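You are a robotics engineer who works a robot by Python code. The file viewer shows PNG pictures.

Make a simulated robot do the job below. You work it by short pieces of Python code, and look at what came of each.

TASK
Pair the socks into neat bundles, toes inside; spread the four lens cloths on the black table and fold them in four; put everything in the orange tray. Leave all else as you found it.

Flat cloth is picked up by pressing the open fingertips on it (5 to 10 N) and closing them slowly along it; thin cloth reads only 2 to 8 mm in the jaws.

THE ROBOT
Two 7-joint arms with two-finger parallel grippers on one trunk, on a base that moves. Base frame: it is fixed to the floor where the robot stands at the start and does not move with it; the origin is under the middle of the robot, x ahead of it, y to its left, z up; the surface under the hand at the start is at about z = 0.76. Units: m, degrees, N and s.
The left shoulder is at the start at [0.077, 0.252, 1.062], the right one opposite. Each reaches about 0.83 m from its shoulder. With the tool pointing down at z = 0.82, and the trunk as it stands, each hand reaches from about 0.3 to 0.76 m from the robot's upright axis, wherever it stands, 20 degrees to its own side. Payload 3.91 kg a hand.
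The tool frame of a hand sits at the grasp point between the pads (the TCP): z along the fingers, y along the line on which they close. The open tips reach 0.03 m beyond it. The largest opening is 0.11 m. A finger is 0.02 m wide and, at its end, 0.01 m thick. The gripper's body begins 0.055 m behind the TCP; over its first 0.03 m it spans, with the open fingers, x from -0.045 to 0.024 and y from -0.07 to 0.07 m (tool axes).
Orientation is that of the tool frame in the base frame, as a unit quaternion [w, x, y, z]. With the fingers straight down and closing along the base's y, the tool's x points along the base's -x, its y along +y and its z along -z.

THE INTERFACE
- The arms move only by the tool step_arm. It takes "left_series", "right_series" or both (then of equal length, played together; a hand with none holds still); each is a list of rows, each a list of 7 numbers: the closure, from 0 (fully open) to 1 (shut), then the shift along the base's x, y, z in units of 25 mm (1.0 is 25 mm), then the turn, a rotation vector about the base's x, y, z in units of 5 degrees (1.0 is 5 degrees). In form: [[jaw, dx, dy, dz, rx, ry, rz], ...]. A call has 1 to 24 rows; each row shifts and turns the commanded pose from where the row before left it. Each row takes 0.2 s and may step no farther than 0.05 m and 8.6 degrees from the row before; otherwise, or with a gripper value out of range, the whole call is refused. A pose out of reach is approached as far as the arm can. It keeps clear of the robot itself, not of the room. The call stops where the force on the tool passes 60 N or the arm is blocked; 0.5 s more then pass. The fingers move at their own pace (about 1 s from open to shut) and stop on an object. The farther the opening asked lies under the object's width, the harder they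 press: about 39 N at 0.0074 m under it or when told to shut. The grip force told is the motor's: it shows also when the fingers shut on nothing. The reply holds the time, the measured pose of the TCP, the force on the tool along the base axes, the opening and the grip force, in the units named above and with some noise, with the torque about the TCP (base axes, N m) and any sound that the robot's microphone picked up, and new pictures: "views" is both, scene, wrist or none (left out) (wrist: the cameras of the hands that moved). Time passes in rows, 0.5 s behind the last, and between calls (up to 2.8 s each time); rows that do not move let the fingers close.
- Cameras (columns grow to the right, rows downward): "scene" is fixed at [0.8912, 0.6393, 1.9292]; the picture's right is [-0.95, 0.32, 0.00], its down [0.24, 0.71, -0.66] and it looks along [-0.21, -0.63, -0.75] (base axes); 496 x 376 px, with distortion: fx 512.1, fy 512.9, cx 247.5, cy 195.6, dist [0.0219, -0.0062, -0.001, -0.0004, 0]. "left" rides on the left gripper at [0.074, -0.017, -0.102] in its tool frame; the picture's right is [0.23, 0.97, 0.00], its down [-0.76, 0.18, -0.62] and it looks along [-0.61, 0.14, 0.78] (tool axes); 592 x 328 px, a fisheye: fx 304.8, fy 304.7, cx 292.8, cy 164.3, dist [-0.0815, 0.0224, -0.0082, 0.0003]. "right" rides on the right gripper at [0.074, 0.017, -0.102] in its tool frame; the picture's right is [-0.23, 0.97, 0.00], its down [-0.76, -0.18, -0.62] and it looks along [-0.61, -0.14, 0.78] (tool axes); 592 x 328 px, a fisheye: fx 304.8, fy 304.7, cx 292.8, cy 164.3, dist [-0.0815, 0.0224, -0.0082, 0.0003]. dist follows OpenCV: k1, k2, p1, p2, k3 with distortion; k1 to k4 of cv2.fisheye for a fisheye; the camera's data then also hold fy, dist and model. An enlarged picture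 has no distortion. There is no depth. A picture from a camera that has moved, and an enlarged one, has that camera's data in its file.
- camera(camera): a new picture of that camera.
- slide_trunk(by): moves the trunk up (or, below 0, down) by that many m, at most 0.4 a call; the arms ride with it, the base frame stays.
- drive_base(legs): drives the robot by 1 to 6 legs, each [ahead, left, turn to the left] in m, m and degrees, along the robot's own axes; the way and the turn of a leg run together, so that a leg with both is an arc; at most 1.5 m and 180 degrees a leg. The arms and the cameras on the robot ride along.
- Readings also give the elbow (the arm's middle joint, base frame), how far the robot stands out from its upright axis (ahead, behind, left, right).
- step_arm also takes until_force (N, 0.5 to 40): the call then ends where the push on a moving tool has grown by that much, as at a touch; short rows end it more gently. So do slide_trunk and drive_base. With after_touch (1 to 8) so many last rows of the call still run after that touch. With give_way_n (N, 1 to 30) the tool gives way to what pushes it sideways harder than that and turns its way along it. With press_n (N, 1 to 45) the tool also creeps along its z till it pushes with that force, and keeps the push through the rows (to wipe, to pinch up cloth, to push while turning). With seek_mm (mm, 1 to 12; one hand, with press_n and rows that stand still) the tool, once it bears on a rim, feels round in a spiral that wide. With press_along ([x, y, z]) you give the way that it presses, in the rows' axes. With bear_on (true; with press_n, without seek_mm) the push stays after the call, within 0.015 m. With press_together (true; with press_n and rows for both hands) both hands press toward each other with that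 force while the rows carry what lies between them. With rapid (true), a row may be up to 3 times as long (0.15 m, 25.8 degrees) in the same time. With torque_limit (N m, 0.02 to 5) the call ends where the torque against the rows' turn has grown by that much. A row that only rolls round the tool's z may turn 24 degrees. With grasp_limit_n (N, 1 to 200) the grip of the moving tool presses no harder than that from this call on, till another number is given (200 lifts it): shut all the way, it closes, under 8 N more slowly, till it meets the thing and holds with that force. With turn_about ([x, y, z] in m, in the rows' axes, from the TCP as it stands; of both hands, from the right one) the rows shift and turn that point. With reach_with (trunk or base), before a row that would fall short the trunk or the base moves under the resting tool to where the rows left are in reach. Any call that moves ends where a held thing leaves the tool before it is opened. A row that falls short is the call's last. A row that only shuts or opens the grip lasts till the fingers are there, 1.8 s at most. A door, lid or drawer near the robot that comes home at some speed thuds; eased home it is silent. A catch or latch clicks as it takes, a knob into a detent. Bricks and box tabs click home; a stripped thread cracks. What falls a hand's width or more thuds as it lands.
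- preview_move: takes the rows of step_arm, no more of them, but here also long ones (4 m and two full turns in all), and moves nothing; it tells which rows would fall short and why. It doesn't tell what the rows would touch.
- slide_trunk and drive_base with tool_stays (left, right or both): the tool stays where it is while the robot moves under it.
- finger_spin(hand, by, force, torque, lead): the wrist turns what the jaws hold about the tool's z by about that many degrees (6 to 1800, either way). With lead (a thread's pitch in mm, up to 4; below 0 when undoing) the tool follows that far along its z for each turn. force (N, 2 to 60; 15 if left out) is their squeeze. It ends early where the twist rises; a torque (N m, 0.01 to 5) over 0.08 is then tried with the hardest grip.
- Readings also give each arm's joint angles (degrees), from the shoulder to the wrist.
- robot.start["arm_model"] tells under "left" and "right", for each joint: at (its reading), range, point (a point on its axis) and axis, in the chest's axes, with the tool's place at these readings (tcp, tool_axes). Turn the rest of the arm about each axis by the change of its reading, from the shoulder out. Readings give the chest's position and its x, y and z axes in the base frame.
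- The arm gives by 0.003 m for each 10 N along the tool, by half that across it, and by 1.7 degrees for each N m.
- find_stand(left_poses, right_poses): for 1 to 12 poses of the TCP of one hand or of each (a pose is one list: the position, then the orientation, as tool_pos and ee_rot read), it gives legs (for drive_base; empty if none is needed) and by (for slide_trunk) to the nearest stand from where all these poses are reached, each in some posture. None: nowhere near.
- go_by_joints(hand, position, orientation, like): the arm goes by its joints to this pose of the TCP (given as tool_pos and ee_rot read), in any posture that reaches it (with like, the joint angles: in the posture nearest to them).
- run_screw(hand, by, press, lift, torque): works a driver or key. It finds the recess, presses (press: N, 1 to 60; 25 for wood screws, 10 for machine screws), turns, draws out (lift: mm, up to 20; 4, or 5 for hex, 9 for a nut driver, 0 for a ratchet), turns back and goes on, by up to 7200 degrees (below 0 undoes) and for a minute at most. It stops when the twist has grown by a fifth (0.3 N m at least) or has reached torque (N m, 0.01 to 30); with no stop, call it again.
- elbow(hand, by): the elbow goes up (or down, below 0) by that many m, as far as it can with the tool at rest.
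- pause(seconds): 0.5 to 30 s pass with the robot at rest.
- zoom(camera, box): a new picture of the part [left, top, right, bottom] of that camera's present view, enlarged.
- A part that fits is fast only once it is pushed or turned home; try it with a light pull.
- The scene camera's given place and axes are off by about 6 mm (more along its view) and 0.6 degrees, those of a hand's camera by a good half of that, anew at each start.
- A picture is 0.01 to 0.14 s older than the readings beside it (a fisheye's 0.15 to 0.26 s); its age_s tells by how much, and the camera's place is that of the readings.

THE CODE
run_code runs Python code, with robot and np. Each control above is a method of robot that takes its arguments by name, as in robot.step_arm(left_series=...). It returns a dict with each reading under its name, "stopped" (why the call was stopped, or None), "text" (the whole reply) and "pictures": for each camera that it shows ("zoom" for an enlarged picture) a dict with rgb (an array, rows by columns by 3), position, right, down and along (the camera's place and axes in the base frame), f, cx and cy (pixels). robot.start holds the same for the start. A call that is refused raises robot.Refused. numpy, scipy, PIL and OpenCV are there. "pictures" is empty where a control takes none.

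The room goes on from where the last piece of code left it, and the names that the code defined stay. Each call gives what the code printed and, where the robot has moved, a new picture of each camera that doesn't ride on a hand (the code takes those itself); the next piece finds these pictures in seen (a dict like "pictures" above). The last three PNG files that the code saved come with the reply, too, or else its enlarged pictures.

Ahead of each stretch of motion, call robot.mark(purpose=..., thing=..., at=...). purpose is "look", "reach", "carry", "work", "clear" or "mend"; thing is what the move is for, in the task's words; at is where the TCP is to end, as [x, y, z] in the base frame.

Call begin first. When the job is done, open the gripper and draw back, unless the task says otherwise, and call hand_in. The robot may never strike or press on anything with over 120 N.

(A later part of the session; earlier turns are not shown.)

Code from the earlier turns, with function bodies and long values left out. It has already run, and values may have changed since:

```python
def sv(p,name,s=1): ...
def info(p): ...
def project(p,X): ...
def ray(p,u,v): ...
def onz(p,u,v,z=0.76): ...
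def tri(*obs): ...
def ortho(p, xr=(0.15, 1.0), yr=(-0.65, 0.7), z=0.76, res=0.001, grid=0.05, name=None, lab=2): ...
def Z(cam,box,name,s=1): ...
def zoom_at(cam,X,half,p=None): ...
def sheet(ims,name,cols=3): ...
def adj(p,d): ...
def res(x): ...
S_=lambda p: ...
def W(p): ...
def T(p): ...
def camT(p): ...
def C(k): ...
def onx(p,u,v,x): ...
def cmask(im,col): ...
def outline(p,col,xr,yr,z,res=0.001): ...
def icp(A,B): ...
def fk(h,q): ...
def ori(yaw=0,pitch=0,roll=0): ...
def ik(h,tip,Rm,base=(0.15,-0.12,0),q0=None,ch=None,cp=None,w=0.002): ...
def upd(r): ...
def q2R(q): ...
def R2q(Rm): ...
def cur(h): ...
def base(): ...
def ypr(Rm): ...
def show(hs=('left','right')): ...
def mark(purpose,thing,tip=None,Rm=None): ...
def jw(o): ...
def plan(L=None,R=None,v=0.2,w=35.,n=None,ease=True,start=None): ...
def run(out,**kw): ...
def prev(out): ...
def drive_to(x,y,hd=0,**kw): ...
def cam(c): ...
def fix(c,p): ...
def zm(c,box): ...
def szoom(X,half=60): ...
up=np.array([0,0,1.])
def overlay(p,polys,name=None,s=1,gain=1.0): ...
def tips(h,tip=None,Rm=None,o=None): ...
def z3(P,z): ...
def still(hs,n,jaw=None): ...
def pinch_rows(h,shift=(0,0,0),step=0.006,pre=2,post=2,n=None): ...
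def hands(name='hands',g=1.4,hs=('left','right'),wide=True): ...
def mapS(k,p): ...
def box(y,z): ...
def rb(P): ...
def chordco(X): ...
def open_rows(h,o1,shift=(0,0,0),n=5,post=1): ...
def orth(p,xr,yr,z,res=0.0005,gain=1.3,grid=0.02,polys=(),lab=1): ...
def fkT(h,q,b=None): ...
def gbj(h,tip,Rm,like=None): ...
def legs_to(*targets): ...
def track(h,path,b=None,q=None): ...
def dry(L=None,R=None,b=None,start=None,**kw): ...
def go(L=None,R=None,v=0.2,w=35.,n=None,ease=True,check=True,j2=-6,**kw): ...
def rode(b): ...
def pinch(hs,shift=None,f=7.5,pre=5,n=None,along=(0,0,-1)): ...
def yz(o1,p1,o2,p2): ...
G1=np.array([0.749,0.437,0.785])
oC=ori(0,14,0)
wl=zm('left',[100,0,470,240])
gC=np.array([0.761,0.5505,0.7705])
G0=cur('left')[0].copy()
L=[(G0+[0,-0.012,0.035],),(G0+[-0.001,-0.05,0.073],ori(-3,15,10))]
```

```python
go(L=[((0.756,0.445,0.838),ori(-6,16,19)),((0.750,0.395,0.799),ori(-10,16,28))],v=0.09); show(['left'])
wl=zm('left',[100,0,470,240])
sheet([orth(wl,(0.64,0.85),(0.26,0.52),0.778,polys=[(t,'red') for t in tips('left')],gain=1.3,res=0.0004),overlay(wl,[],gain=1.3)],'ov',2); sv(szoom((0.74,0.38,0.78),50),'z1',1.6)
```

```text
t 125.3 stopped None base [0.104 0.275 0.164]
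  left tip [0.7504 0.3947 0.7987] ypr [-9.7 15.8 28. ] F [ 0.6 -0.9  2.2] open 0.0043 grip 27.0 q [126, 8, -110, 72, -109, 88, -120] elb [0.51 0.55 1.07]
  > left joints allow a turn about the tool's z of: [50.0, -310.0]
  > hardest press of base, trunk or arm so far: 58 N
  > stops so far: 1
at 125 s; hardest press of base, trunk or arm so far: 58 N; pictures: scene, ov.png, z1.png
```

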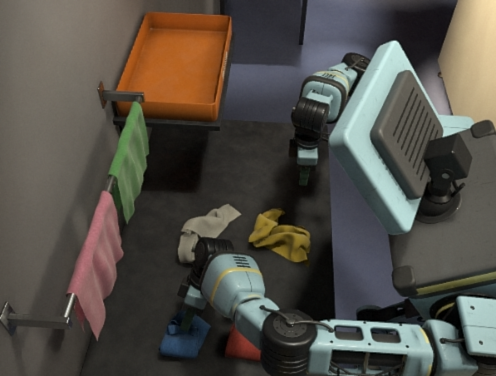

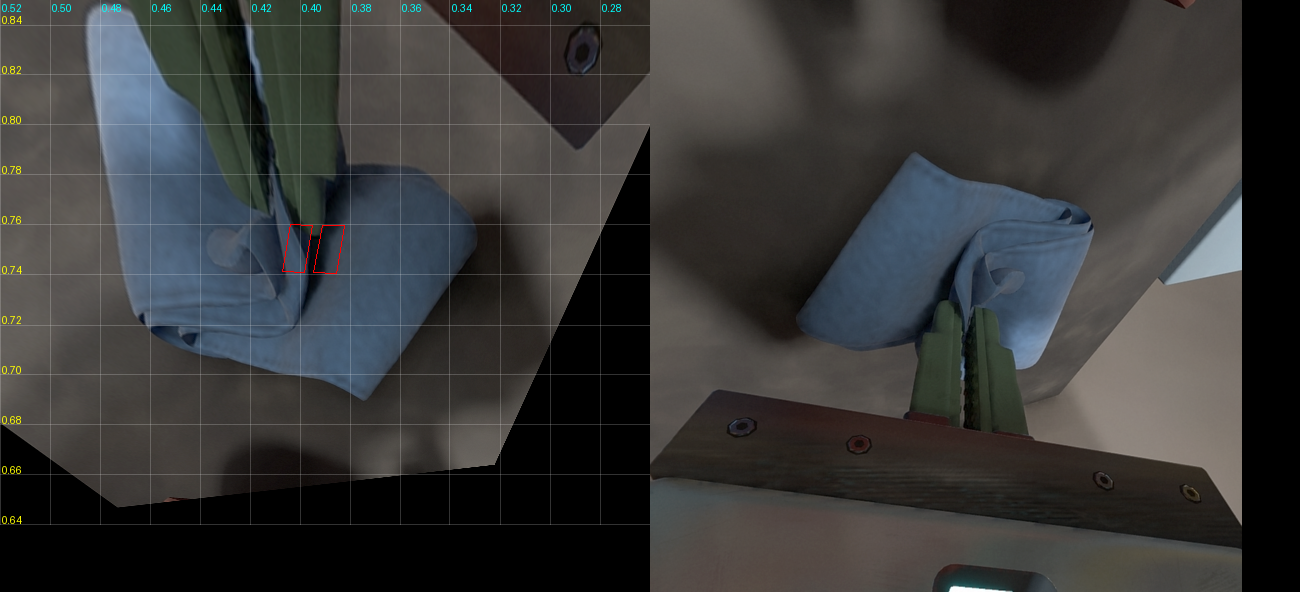

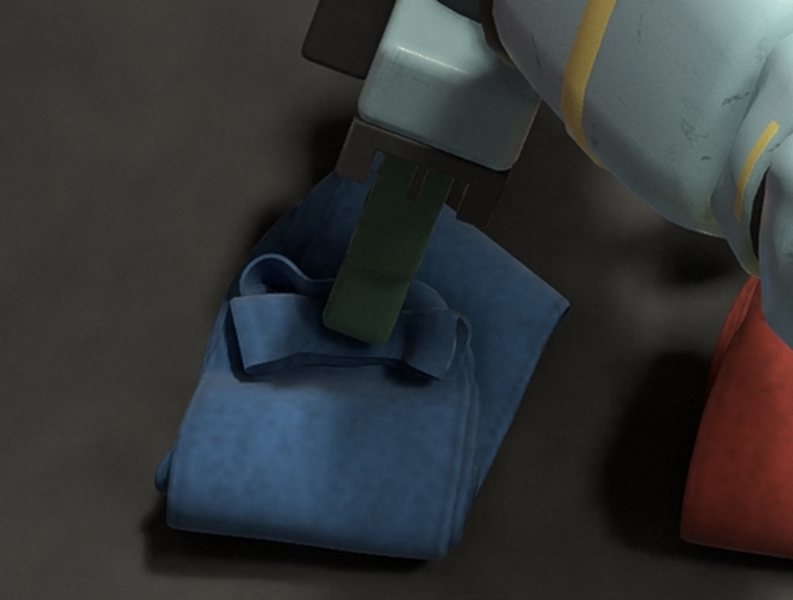

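```python
go(L=[((0.748,0.386,0.793),ori(-10,15,25)),((0.747,0.381,0.792),ori(-10,14,15),0.016),((0.742,0.352,0.788),ori(-10,12,0)),((0.739,0.333,0.790),),((0.72,0.32,0.85),ori(-10,8,0),0.04)],v=0.07); show(['left'])
wl=zm('left',[100,0,470,240])
sheet([orth(wl,(0.64,0.85),(0.28,0.52),0.78,polys=[(t,'red') for t in tips('left')],gain=1.3,res=0.0004),overlay(wl,[],gain=1.3)],'ov',2); sv(szoom((0.74,0.38,0.78),50),'z1',1.6)
```

```text
t 128.4 stopped None base [0.104 0.275 0.164]
  left tip [0.7198 0.32   0.85  ] ypr [-10.4   8.3   0.1] F [0.3 0.  0.7] open 0.0405 grip 0.1 q [127, 13, -96, 74, -91, 81, -130] elb [0.51 0.58 1.08]
  > left joints allow a turn about the tool's z of: [40.0, -300.0]
  > hardest press of base, trunk or arm so far: 58 N
  > stops so far: 1
at 128 s; hardest press of base, trunk or arm so far: 58 N; pictures: scene, ov.png, z1.png
```

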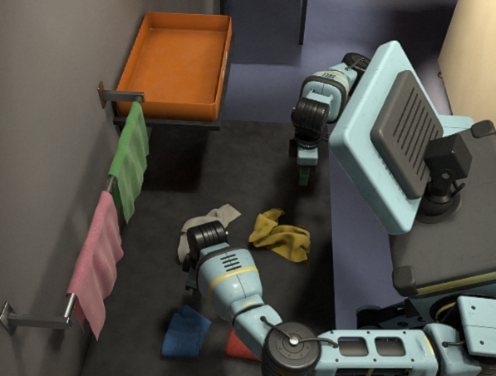

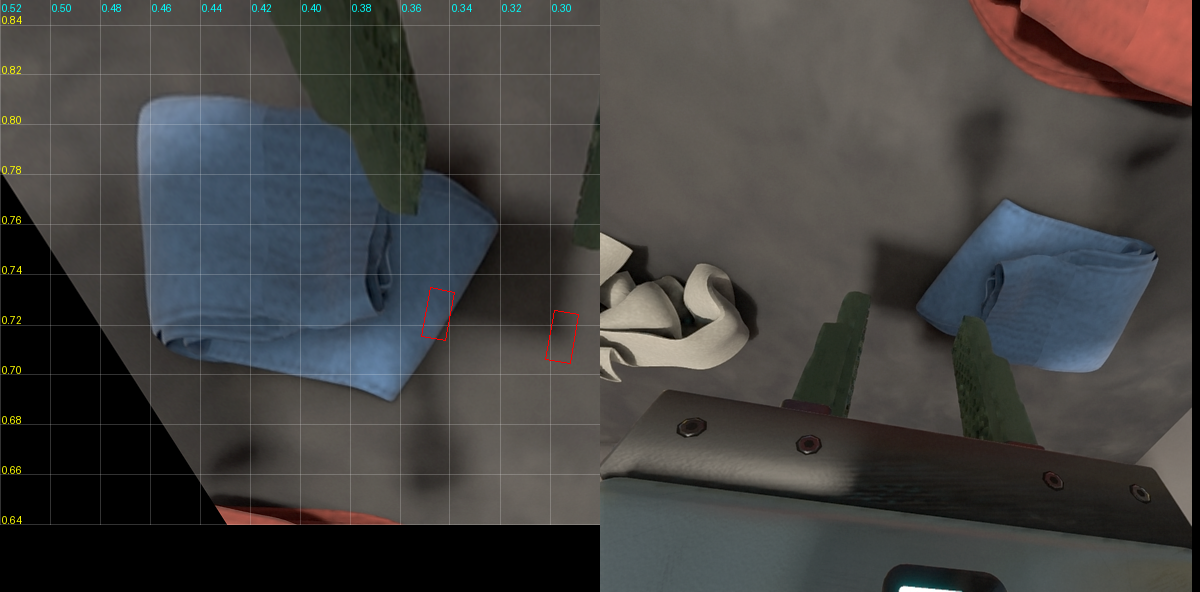

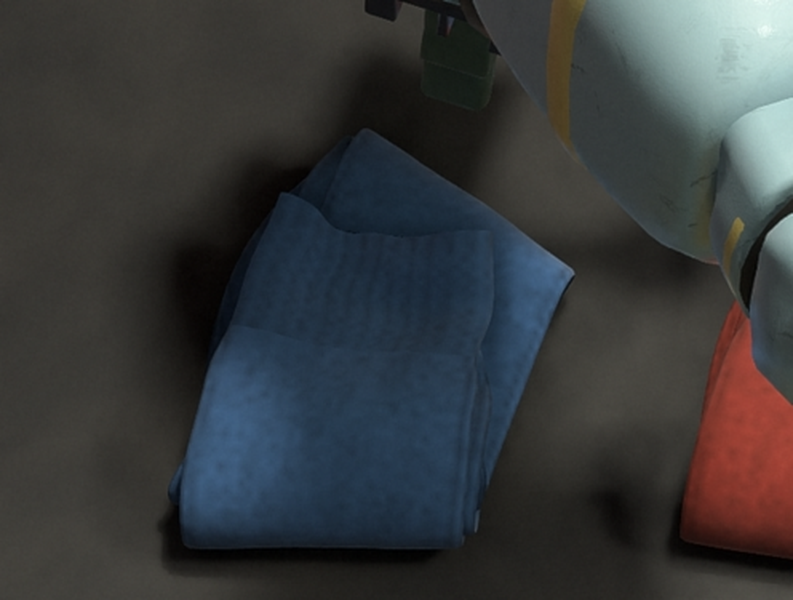

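```python
Y={}
Y['s']=szoom((0.53,0.08,0.775),42); 
pr=cam('right'); pl=cam('left')
def hzoom(h,X,half):
    p=cam(h); u,v=project(p,X); l=np.clip(u-half,0,592-2*half); t=np.clip(v-half,0,328-2*half); return zm(h,[l,t,l+2*half,t+2*half])
Y['r']=hzoom('right',(0.53,0.08,0.775),120)
print(project(pl,(0.53,0.08,0.775)),project(pl,(0.74,0.08,0.775)))
overlay(Y['s'],[],'z1',s=2.2,gain=1.2); overlay(Y['r'],[],'z2',s=1.8,gain=1.4)
sheet([overlay(pl,[],s=1.4,gain=1.3),overlay(pr,[],s=1.4,gain=1.3)],'ov',2)
```

```text
[ 27.6483 -90.5477] [54.3702 88.1083]
at 128 s; hardest press of base, trunk or arm so far: 58 N; pictures: z1.png, z2.png, ov.png
```

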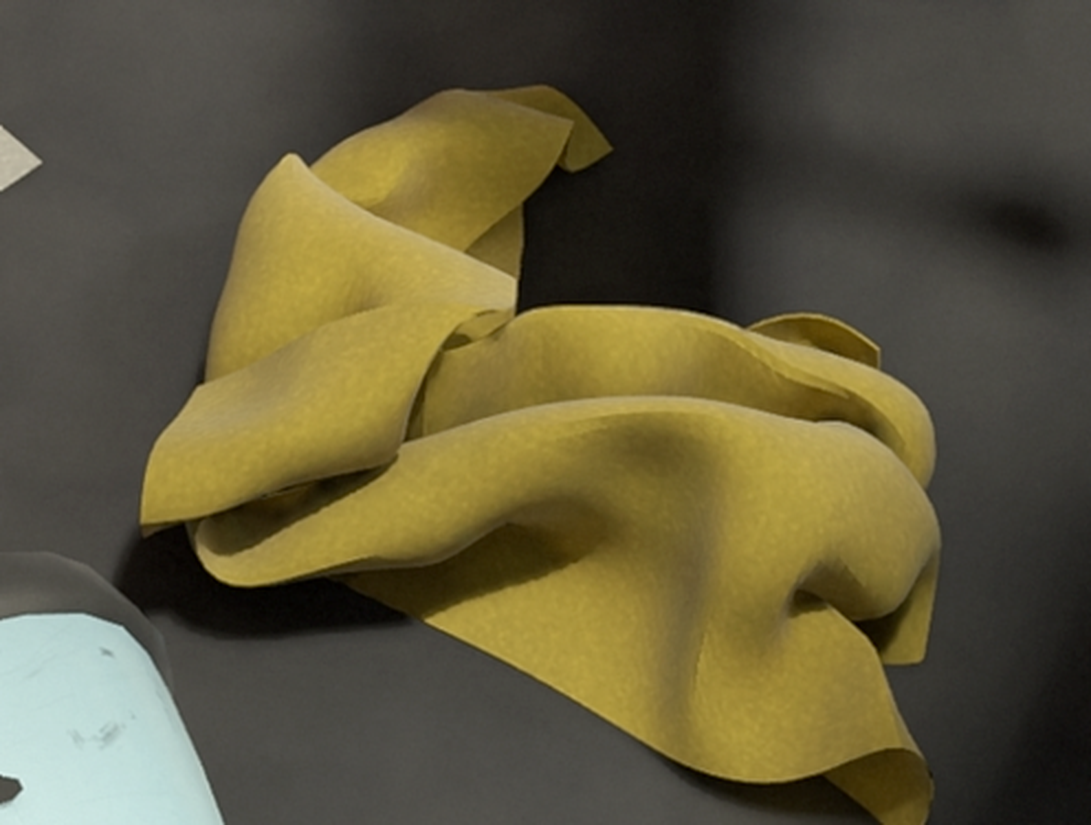

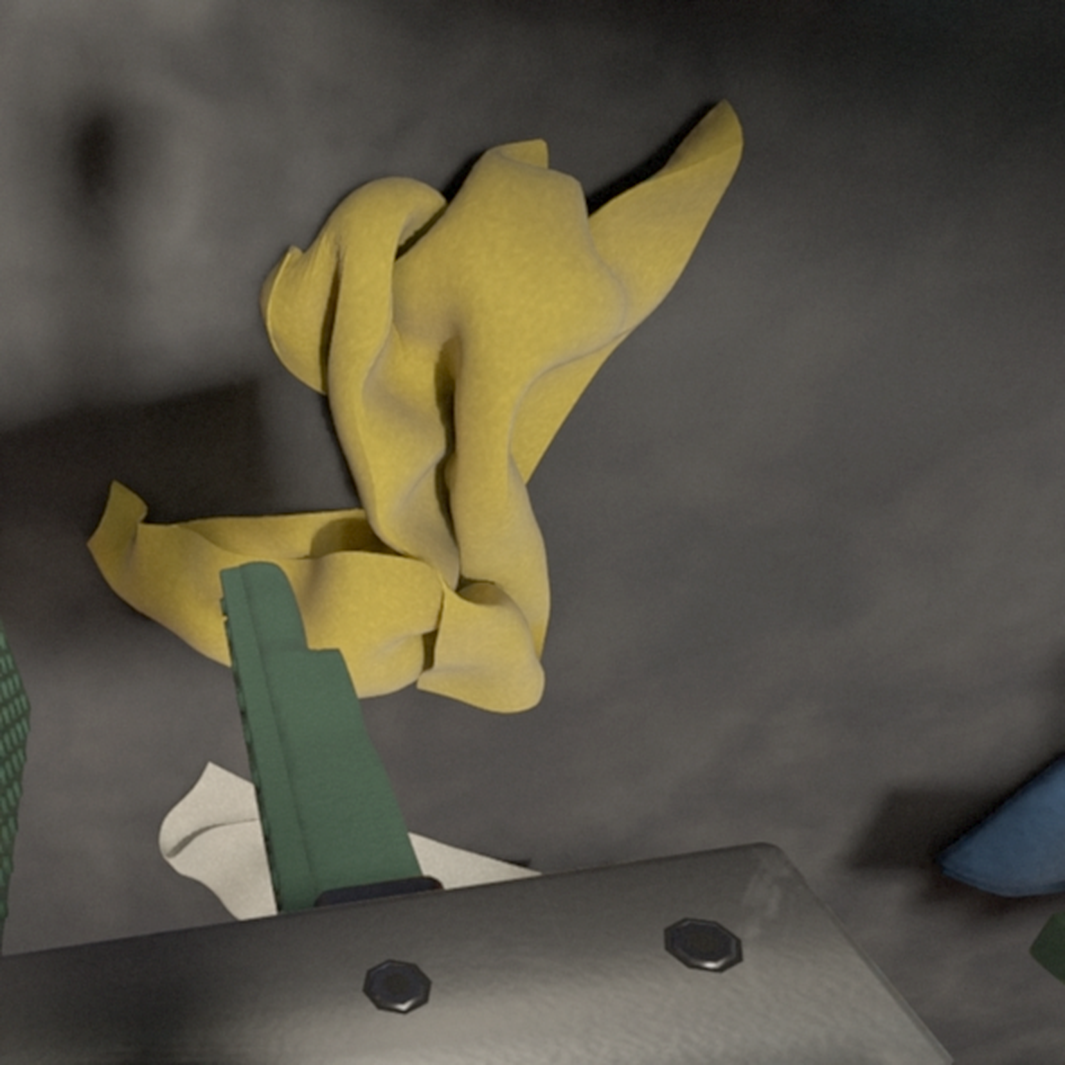

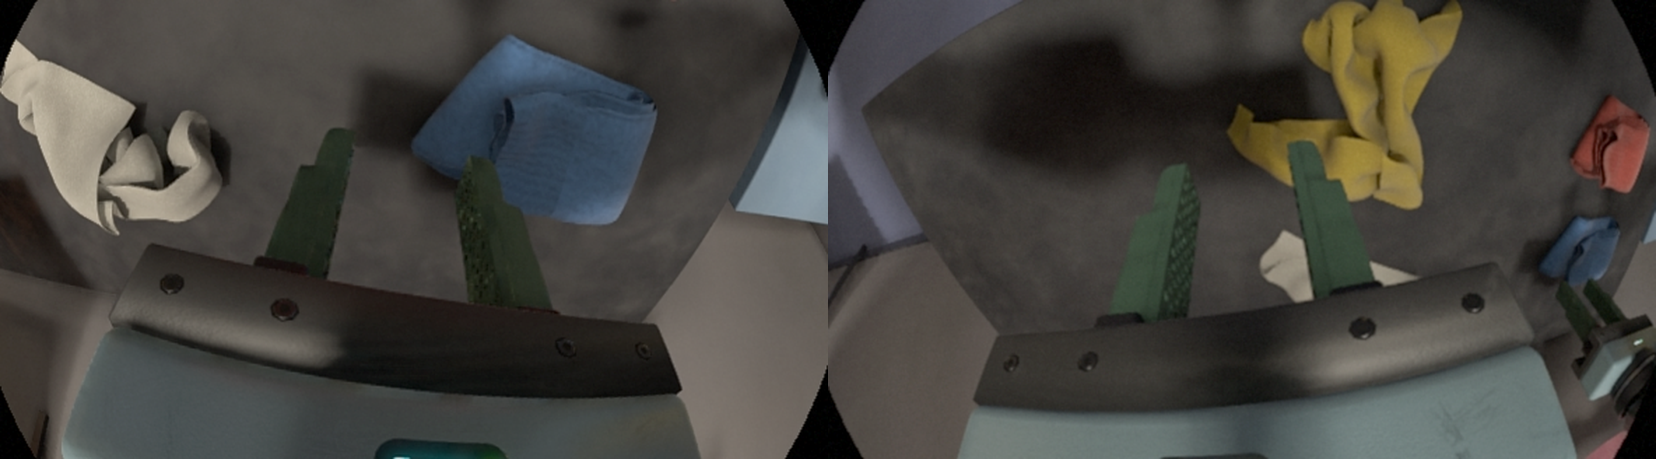

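```python
Y['r1']=zm('right',[335,0,425,70]); Y['r2']=zm('right',[385,0,475,70]); Y['r3']=zm('right',[275,55,365,135]); Y['r4']=zm('right',[355,80,440,160])
sheet([overlay(Y[k],[],s=1.3,gain=1.5) for k in('r1','r2','r3','r4')],'ov',2)
Y['s2']=szoom((0.50,0.12,0.775),42); overlay(Y['s2'],[],'z1',s=2.2,gain=1.3)
```

```text
at 128 s; hardest press of base, trunk or arm so far: 58 N; pictures: ov.png, z1.png
```

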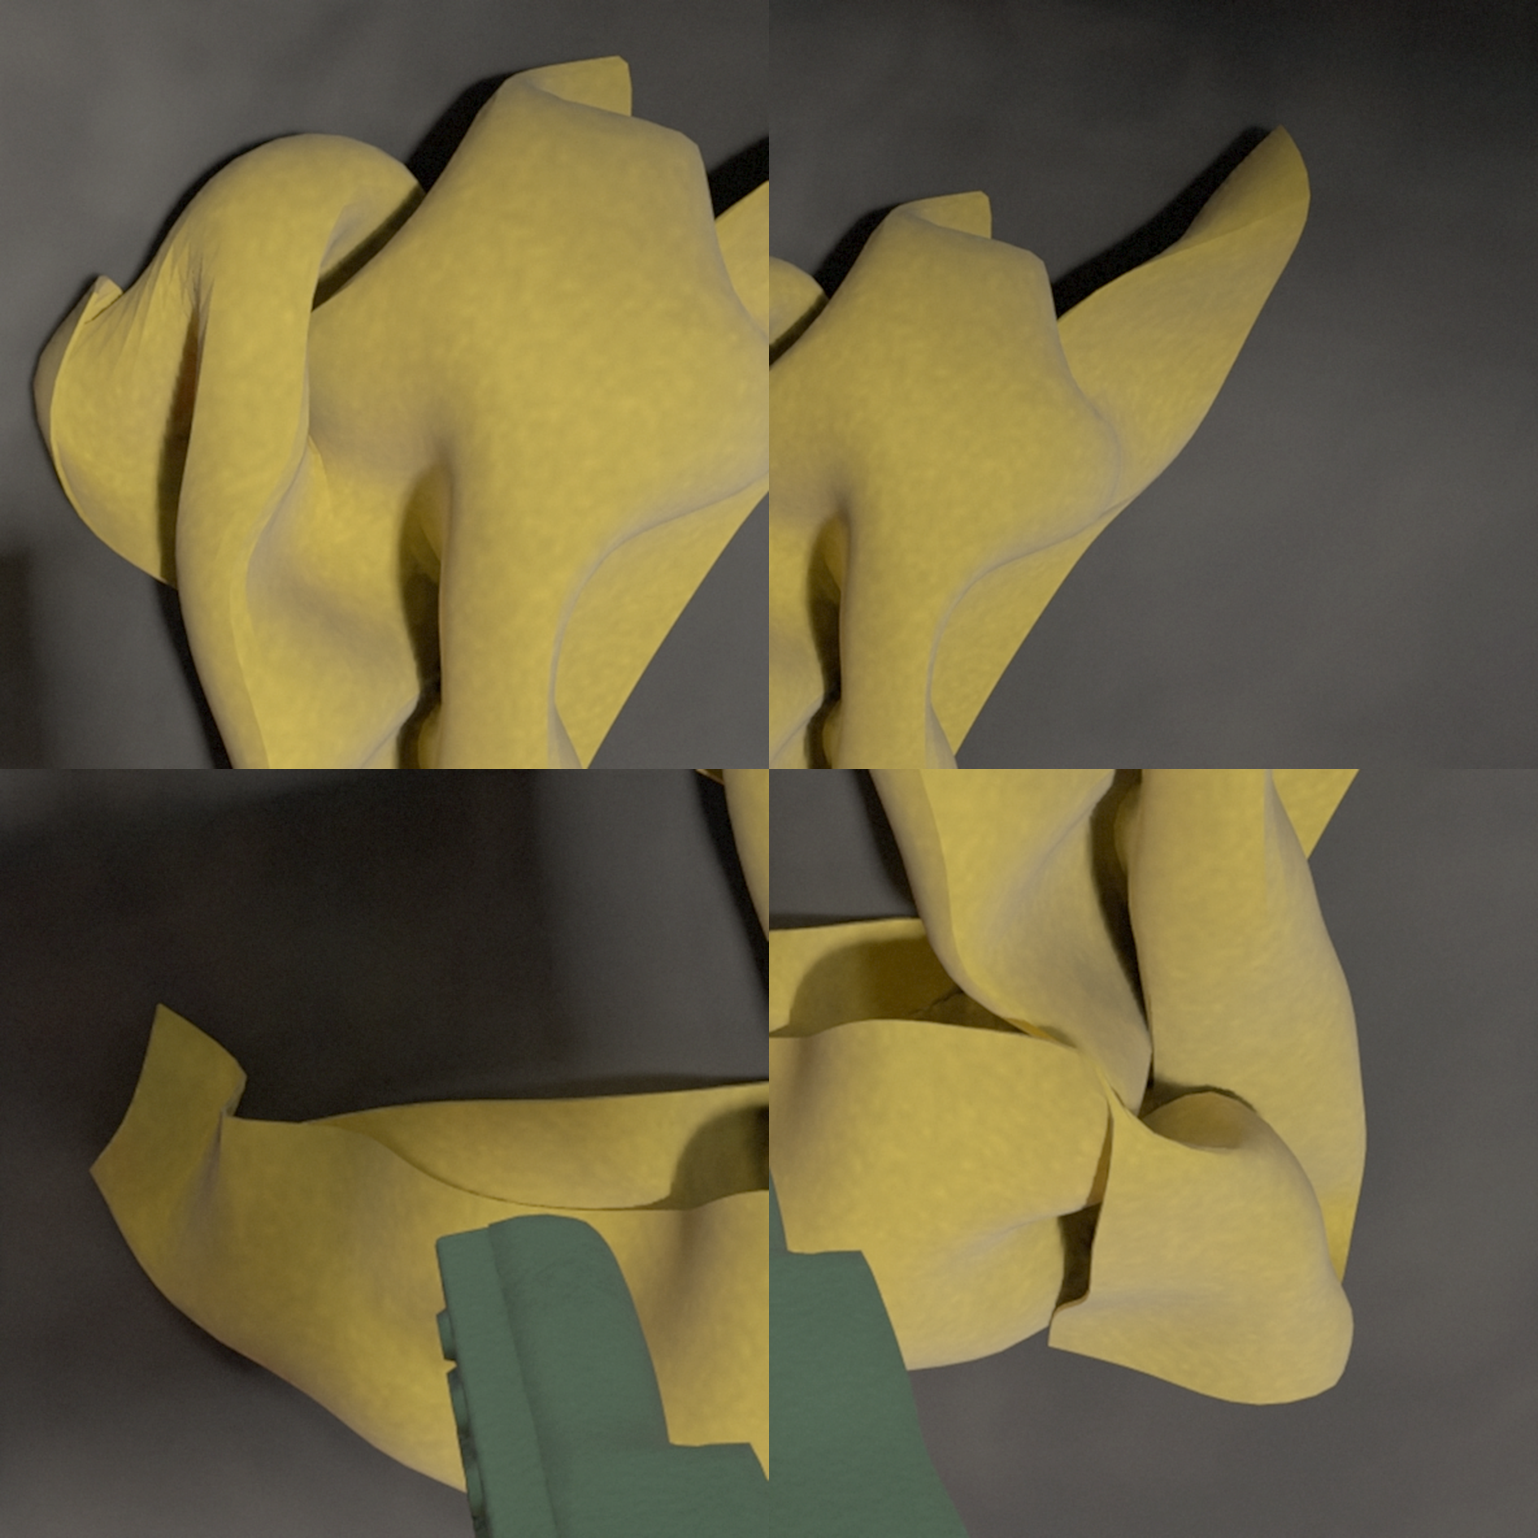

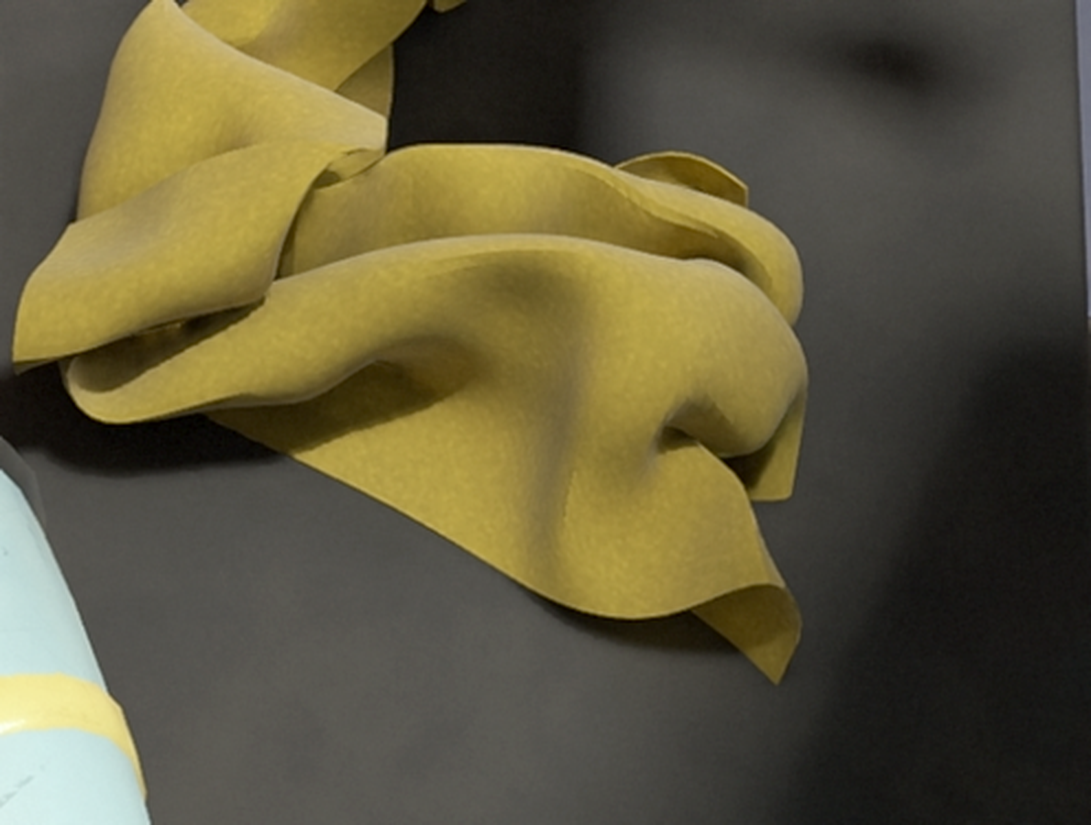

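```python
A=tri((Y['r2'],512/1.3,125/1.3),(Y['s2'],778/2.2,684/2.2)); print('A',A)
print('A on table: scene',onz(Y['s2'],778/2.2,684/2.2,0.765),'right',onz(Y['r2'],512/1.3,125/1.3,0.761))
print('edge on table',onz(Y['s2'],695/2.2,610/2.2,0.765))
print('left edge low',onz(Y['s2'],400/2.2,510/2.2,0.765),onz(Y['r2'],(1000-769)/1.3,670/1.3,0.761))
print('B',tri((Y['r3'],160/1.3,(1005-769)/1.3),(Y['s'],612/2.2,151/2.2)))
print('D',tri((Y['r4'],(1050-769)/1.3,(1345-769)/1.3),(Y['s2'],17/2.2,372/2.2)),tri((Y['r4'],(1050-769)/1.3,(1345-769)/1.3),(Y['s'],203/2.2,385/2.2)))
sheet([orth(Y['r'],(0.42,0.66),(-0.04,0.22),0.768,res=0.0003,gain=1.4),orth(Y['s2'],(0.42,0.66),(-0.04,0.22),0.772,res=0.0003,gain=1.4)],'ov',2)
```

```text
A (array([0.4531, 0.1728, 0.7607]), [0.0026, 0.0026])
A on table: scene [0.451  0.1763 0.765 ] right [0.4557 0.1721 0.761 ]
edge on table [0.4683 0.1594 0.765 ]
left edge low [0.5308 0.1392 0.765 ] [0.5369 0.133  0.761 ]
B (array([ 0.5187, -0.0091,  0.7597]), [0.0014, 0.0014])
D (array([0.6227, 0.0935, 0.754 ]), [0.0104, 0.0104]) (array([0.6062, 0.0826, 0.7863]), [0.0031, 0.0031])
at 128 s; hardest press of base, trunk or arm so far: 58 N; pictures: ov.png
```

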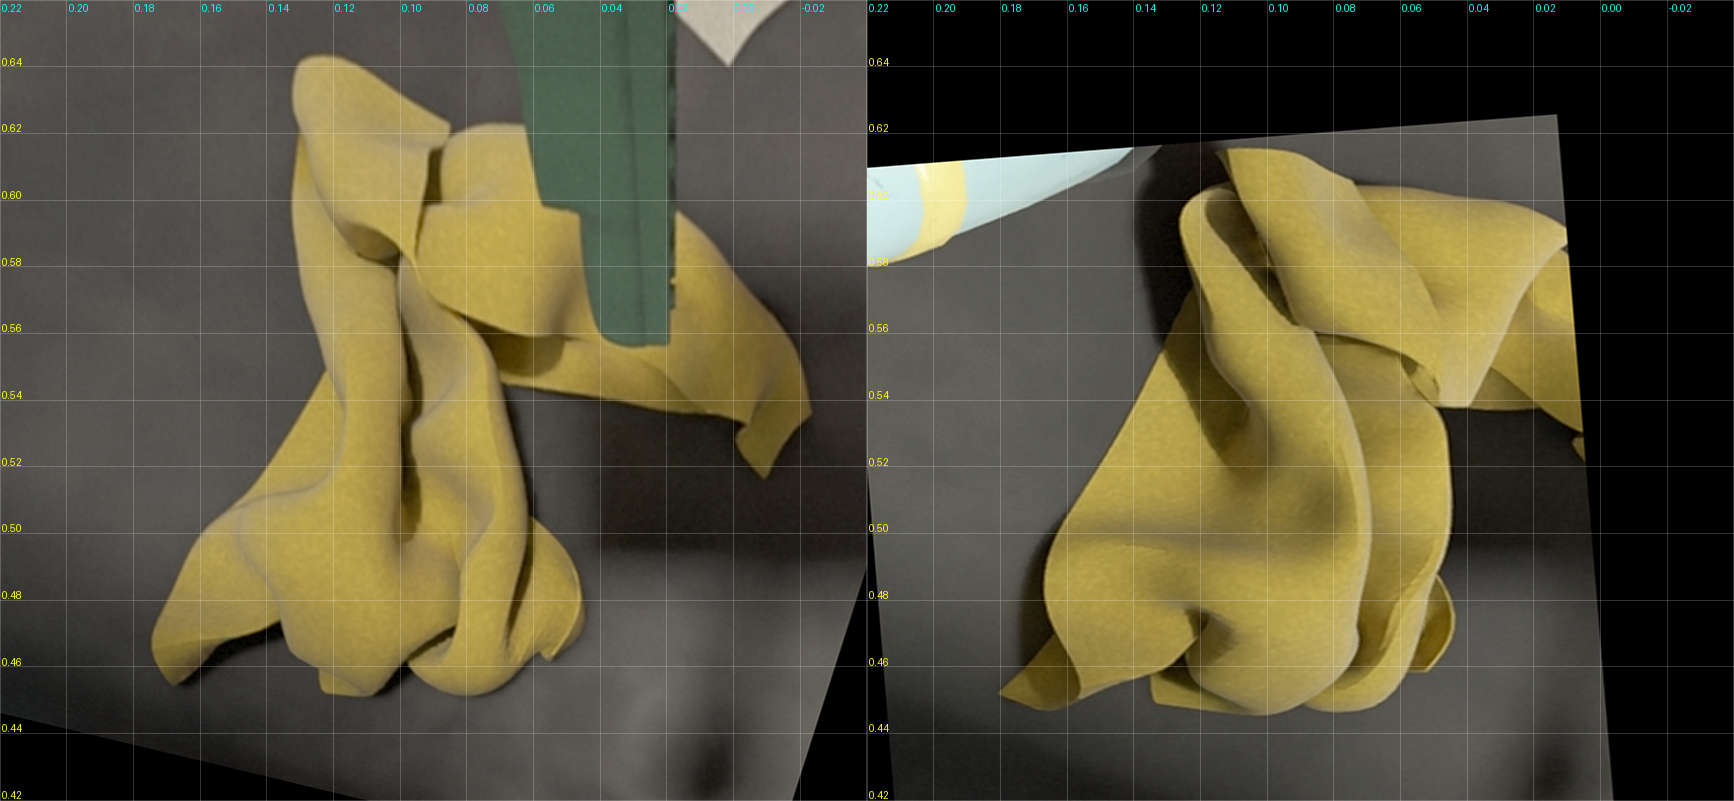

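```python
gA=np.array([0.464,0.163,0.7605]); oA=ori(-40)
mark('reach','yellow lens cloth',gA,oA)
L=[((0.66,0.36,0.89),ori(0,10)),((0.60,0.42,0.92),ori(15,15))]
R=[(gA+[0,-0.03,0.08],ori(-30),0.04),(gA+up*0.035,oA)]
dry(L=L,R=R); go(L=L,R=R,v=0.18); show()
wr=zm('right',[190,0,420,200])
sheet([overlay(wr,[(t,'white') for t in tips('right',gA)],gain=1.5,s=1.3),orth(wr,(0.42,0.54),(0.10,0.22),0.766,res=0.0002,gain=1.5,polys=[(t,'red') for t in tips('right')],grid=0.01)],'ov',2)
```

```text
left rows 9 err 0.0002 min [127, 13, -96, 74, -92, 81, -129] max [138, 36, -95, 116, -91, 89, -86] end [138, 36, -95, 116, -92, 89, -86] elb [0.46 0.7  1.14] wr [0.54 0.41 1.13]
right rows 9 err 0.0001 min [111, 36, -88, 131, 80, -103, 69] max [123, 65, -72, 136, 103, -93, 136] end [111, 36, -88, 131, 80, -93, 136] elb [ 0.46 -0.15  1.01] wr [0.46 0.16 1.02]
t 130.7 stopped None base [0.104 0.275 0.164]
  left tip [0.6004 0.4206 0.9205] ypr [15.4 14.8 -0.2] F [0.5 0.  1.3] open 0.0405 grip 0.2 q [138, 36, -95, 116, -92, 89, -86] elb [0.45 0.7  1.13]
  right tip [0.4641 0.163  0.7952] ypr [-40.    0.   -0.3] F [-0.3 -0.3  0. ] open 0.0397 grip 0.1 q [110, 35, -87, 132, 80, -94, 136] elb [ 0.47 -0.14  1.  ]
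  > left joints allow a turn about the tool's z of: [80.0, -260.0]
  > right joints allow a turn about the tool's z of: [40.0, -310.0]
  > hardest press of base, trunk or arm so far: 58 N
  > stops so far: 1
at 131 s; hardest press of base, trunk or arm so far: 58 N; pictures: scene, ov.png
```

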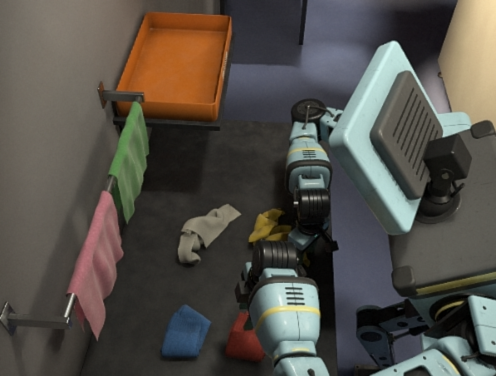

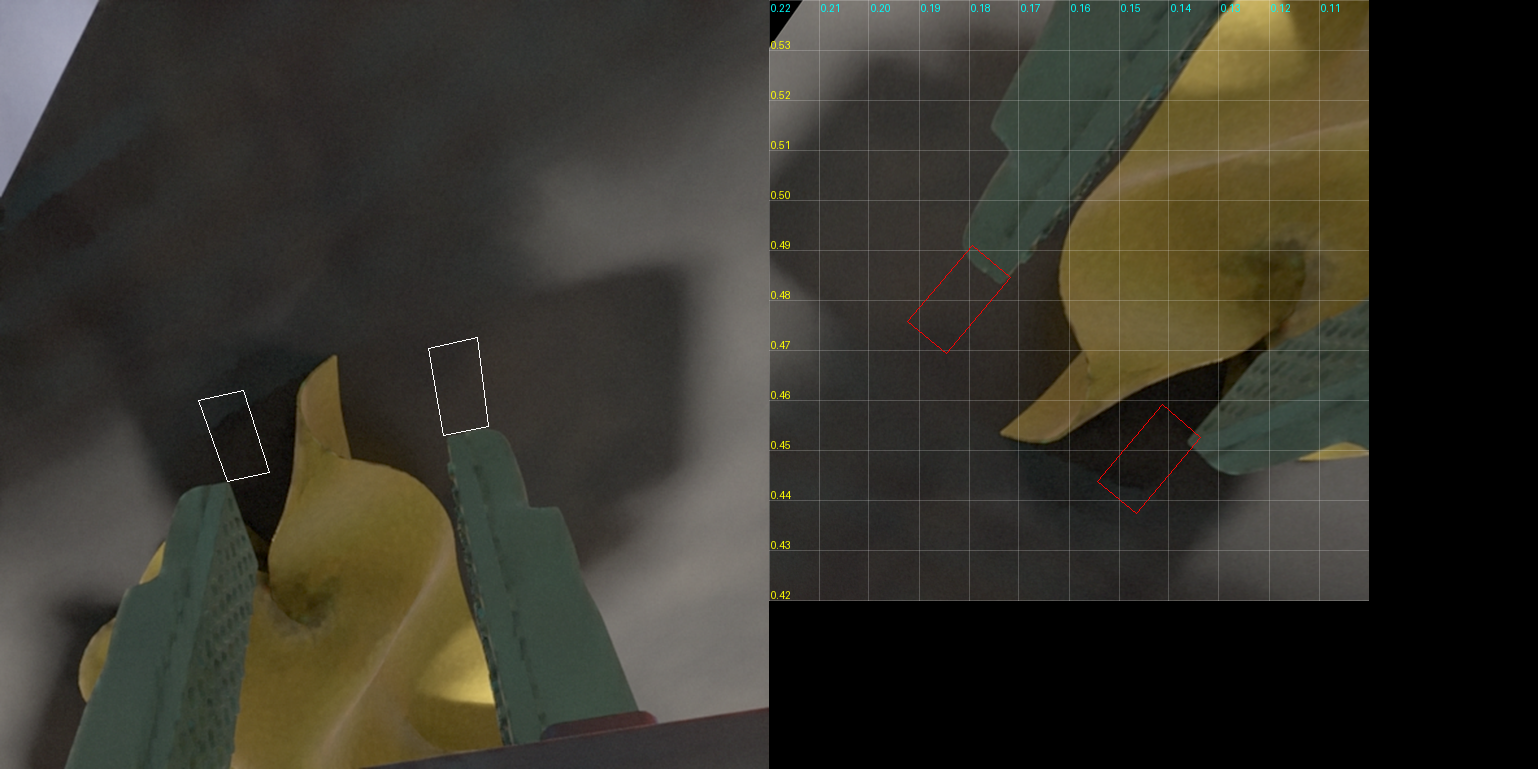

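```python
gA=np.array([0.4625,0.1605,0.7605])
go(R=[(gA+up*0.002,)],v=0.08)
pinch(['right'],f=5,pre=3,n=4); show(['right']); hands('h0',hs=('right',),wide=False)
mark('work','yellow lens cloth',(0.55,0.15,1.10),ori(0,25))
R=[(gA+[0.01,-0.01,0.07],),(gA+[0.05,-0.02,0.2],ori(-20,12)),((0.56,0.13,1.105),ori(0,28))]
dry(R=R); go(R=R,v=0.2); show(['right'])
sv(szoom((0.56,0.13,0.93),70),'z1',2); hands(wide=True)
```

```text
t 135.1 stopped None base [0.104 0.275 0.164]
  right tip [0.4621 0.16   0.7598] ypr [-39.9   0.   -0.3] F [-0.4 -0.9  6. ] open 0.0024 grip 24.8 q [107, 36, -91, 131, 74, -91, 135] elb [ 0.46 -0.15  0.98]
  > right joints allow a turn about the tool's z of: [40.0, -310.0]
  > hardest press of base, trunk or arm so far: 58 N
  > stops so far: 1
right rows 12 err 0.0 min [107, 35, -91, 119, 74, -110, 82] max [142, 38, -66, 132, 96, -91, 134] end [142, 36, -66, 119, 94, -110, 82] elb [ 0.45 -0.15  1.17] wr [0.46 0.13 1.3 ]
t 138.1 stopped None base [0.104 0.275 0.164]
  right tip [0.56   0.1297 1.1032] ypr [ 0.1 27.7  0.2] F [-0.5  0.2 -0.2] open 0.0024 grip 24.3 q [150, 38, -75, 118, 98, -103, 81] elb [ 0.43 -0.16  1.2 ]
  > right joints allow a turn about the tool's z of: [90.0, -250.0]
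  > hardest press of base, trunk or arm so far: 58 N
  > stops so far: 1
at 142 s; hardest press of base, trunk or arm so far: 58 N; pictures: scene, h0.png, z1.png, hands.png
```

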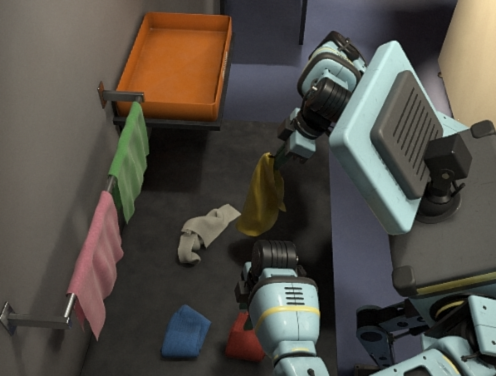

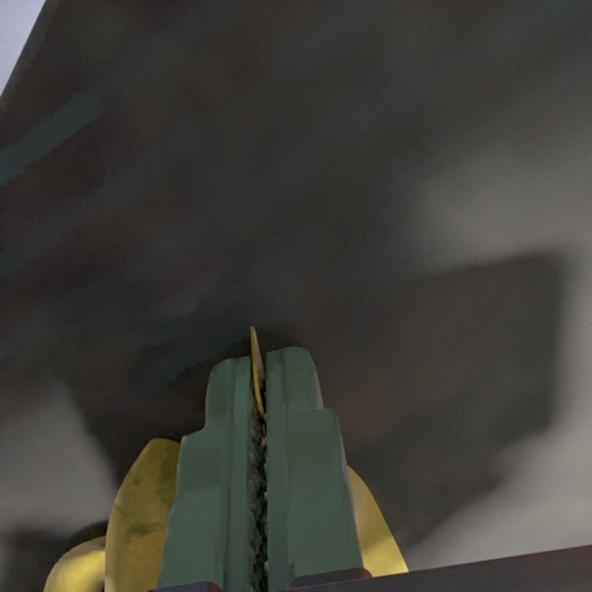

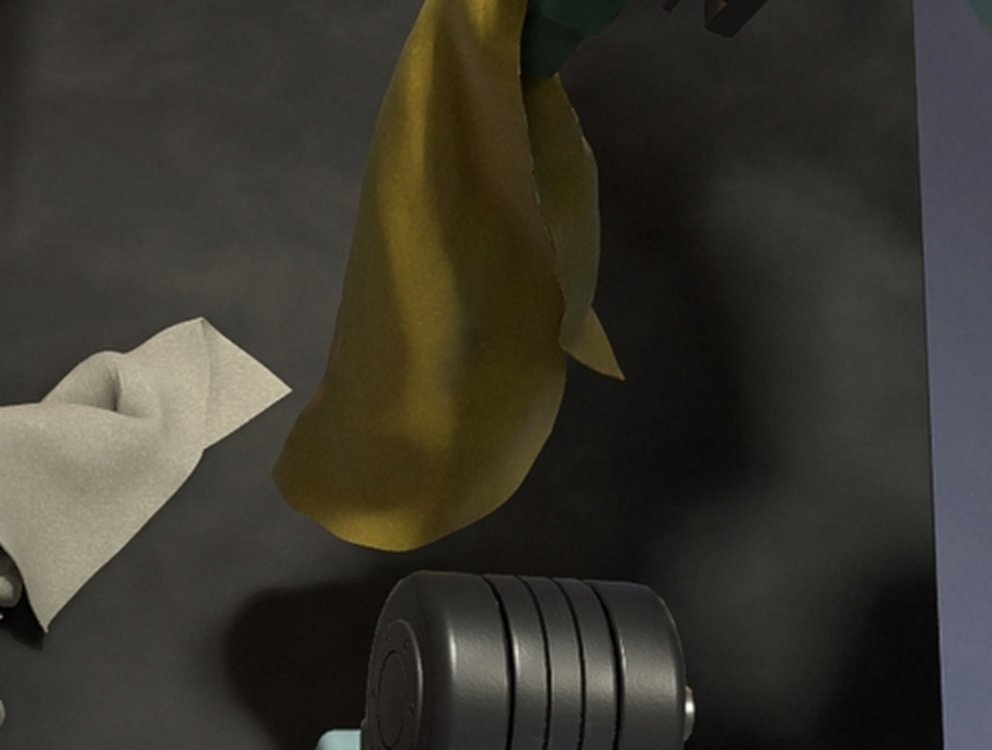

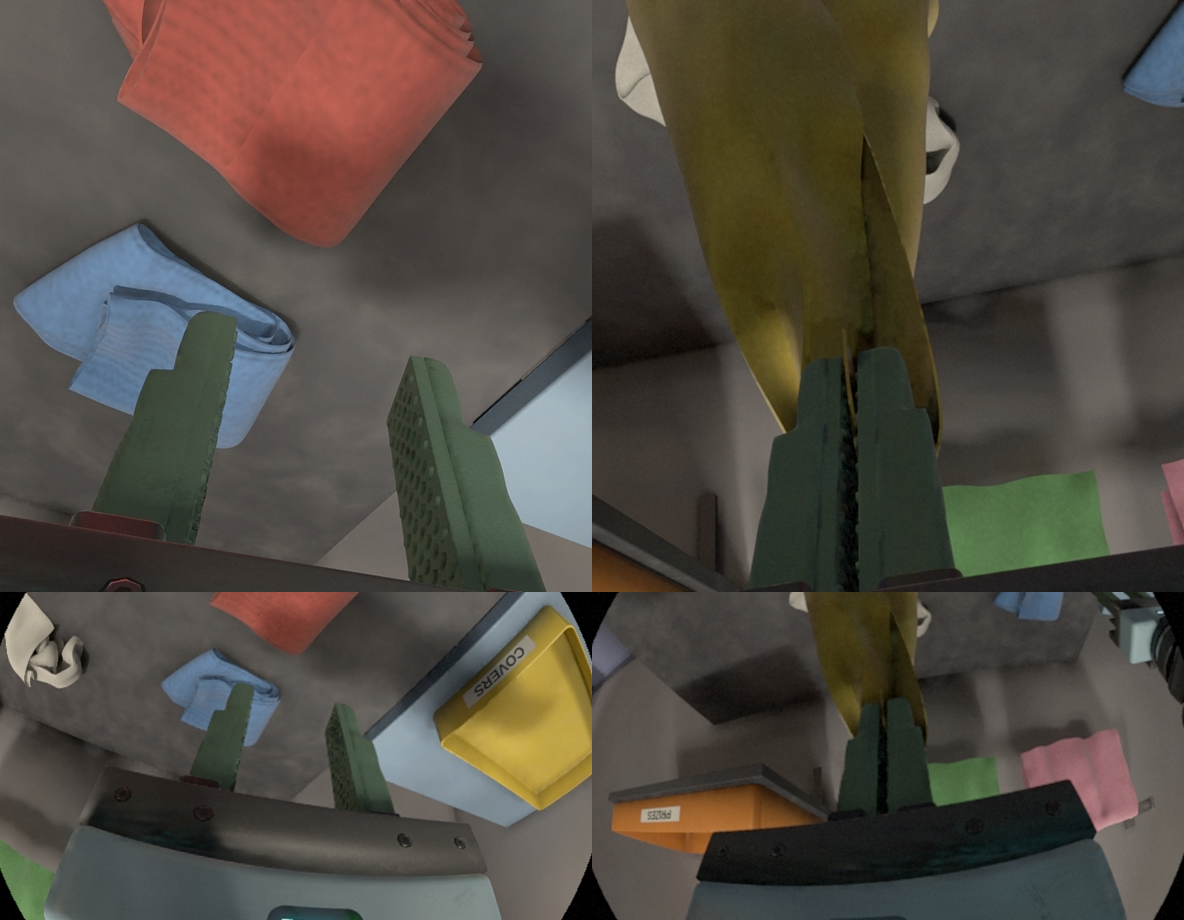

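```python
RAIL={}
RAIL['r_pink']=zm('right',[415,120,565,260]); RAIL['r_green']=zm('right',[320,140,420,240])
RAIL['s_pink']=zm('scene',[20,185,170,345]); RAIL['s_green']=zm('scene',[60,95,200,230])
sheet([overlay(RAIL[k],[],gain=1.2) for k in RAIL],'rail',2)
mark('carry','yellow lens cloth',(0.49,-0.35,1.10),ori(0,28))
drive_to(0.03,-0.20,0); show()
sv(szoom(cur('right')[0]-up*0.16,70),'z1',2)
```

```text
t 146.4 stopped None base [ 0.026 -0.19   0.164]
  left tip [ 0.5263 -0.0461  0.9204] ypr [15.  14.6 -0.2] F [0.5 0.  1.2] open 0.0405 grip 0.1 q [138, 36, -95, 116, -91, 89, -86] elb [0.38 0.24 1.13]
  right tip [ 0.4852 -0.3362  1.1029] ypr [-0.2 27.7  0.3] F [-0.  -0.2 -0.3] open 0.0024 grip 24.8 q [150, 38, -75, 118, 98, -103, 81] elb [ 0.35 -0.63  1.2 ]
  > hardest press of base, trunk or arm so far: 58 N
  > stops so far: 1
at 148 s; hardest press of base, trunk or arm so far: 58 N; pictures: scene, rail.png, z1.png
```

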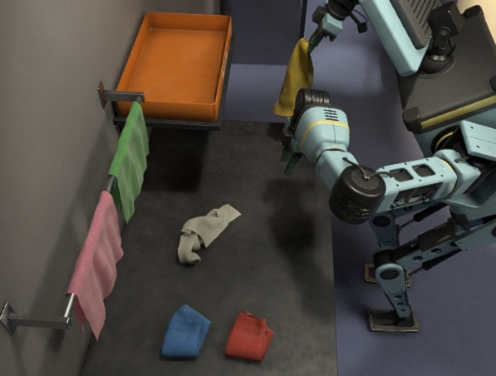

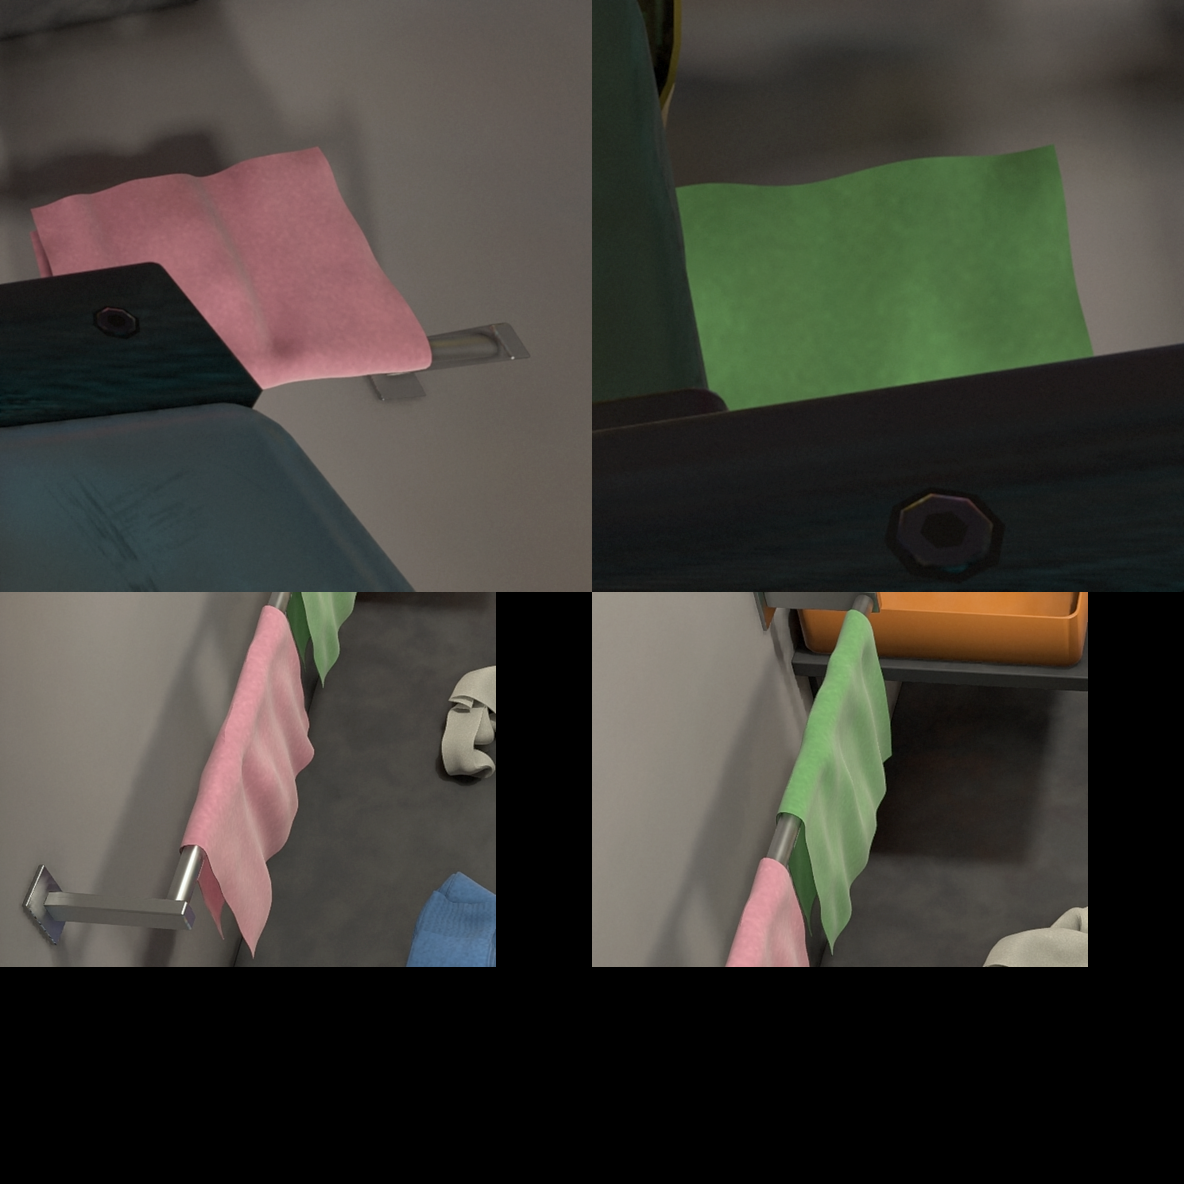

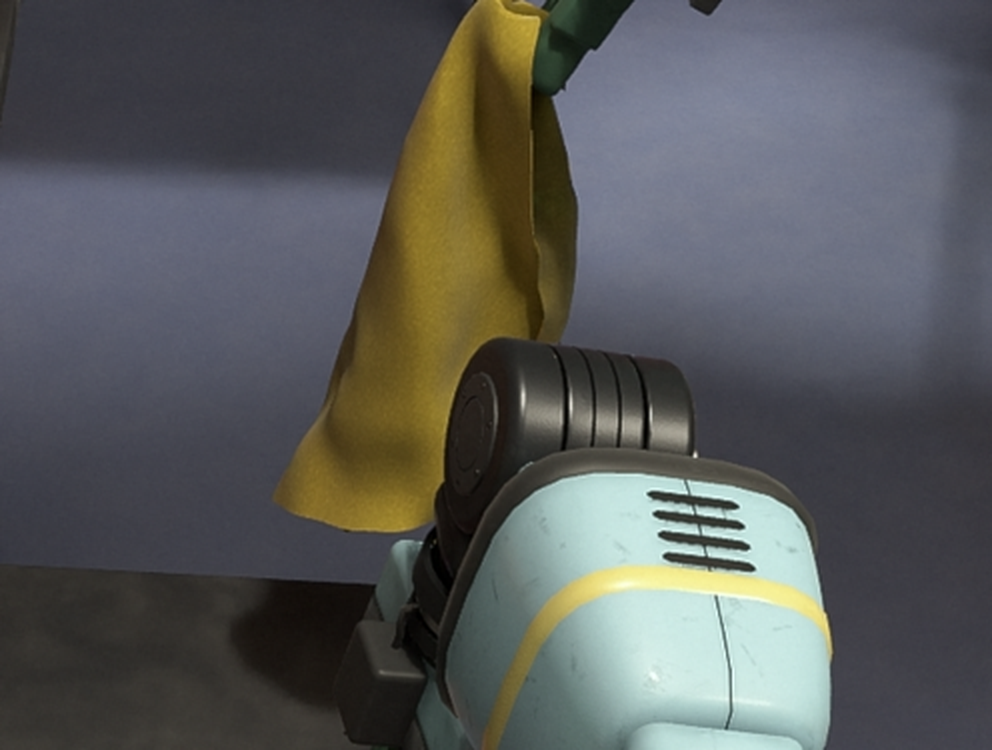

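```python
w1=zm('right',[130,0,470,40]); w2=zm('left',[0,60,130,200]); w3=zm('left',[0,0,300,60])
for w in(w1,w2,w3): print(w['f'],w['cx'],w['cy'],project(w,(0.47,-0.33,0.88)))
sheet([overlay(w,[],gain=1.5,s=1.0) for w in(w1,w2,w3)],'ov',3)
```

```text
388.7 278.2 526.5 [244.0069 135.2005]
461.3 874.2 403.7 [-1842.6152 -1734.4686]
272.6 584.4 584.4 [-1021.0711  -679.1265]
at 149 s; hardest press of base, trunk or arm so far: 58 N; pictures: ov.png
```

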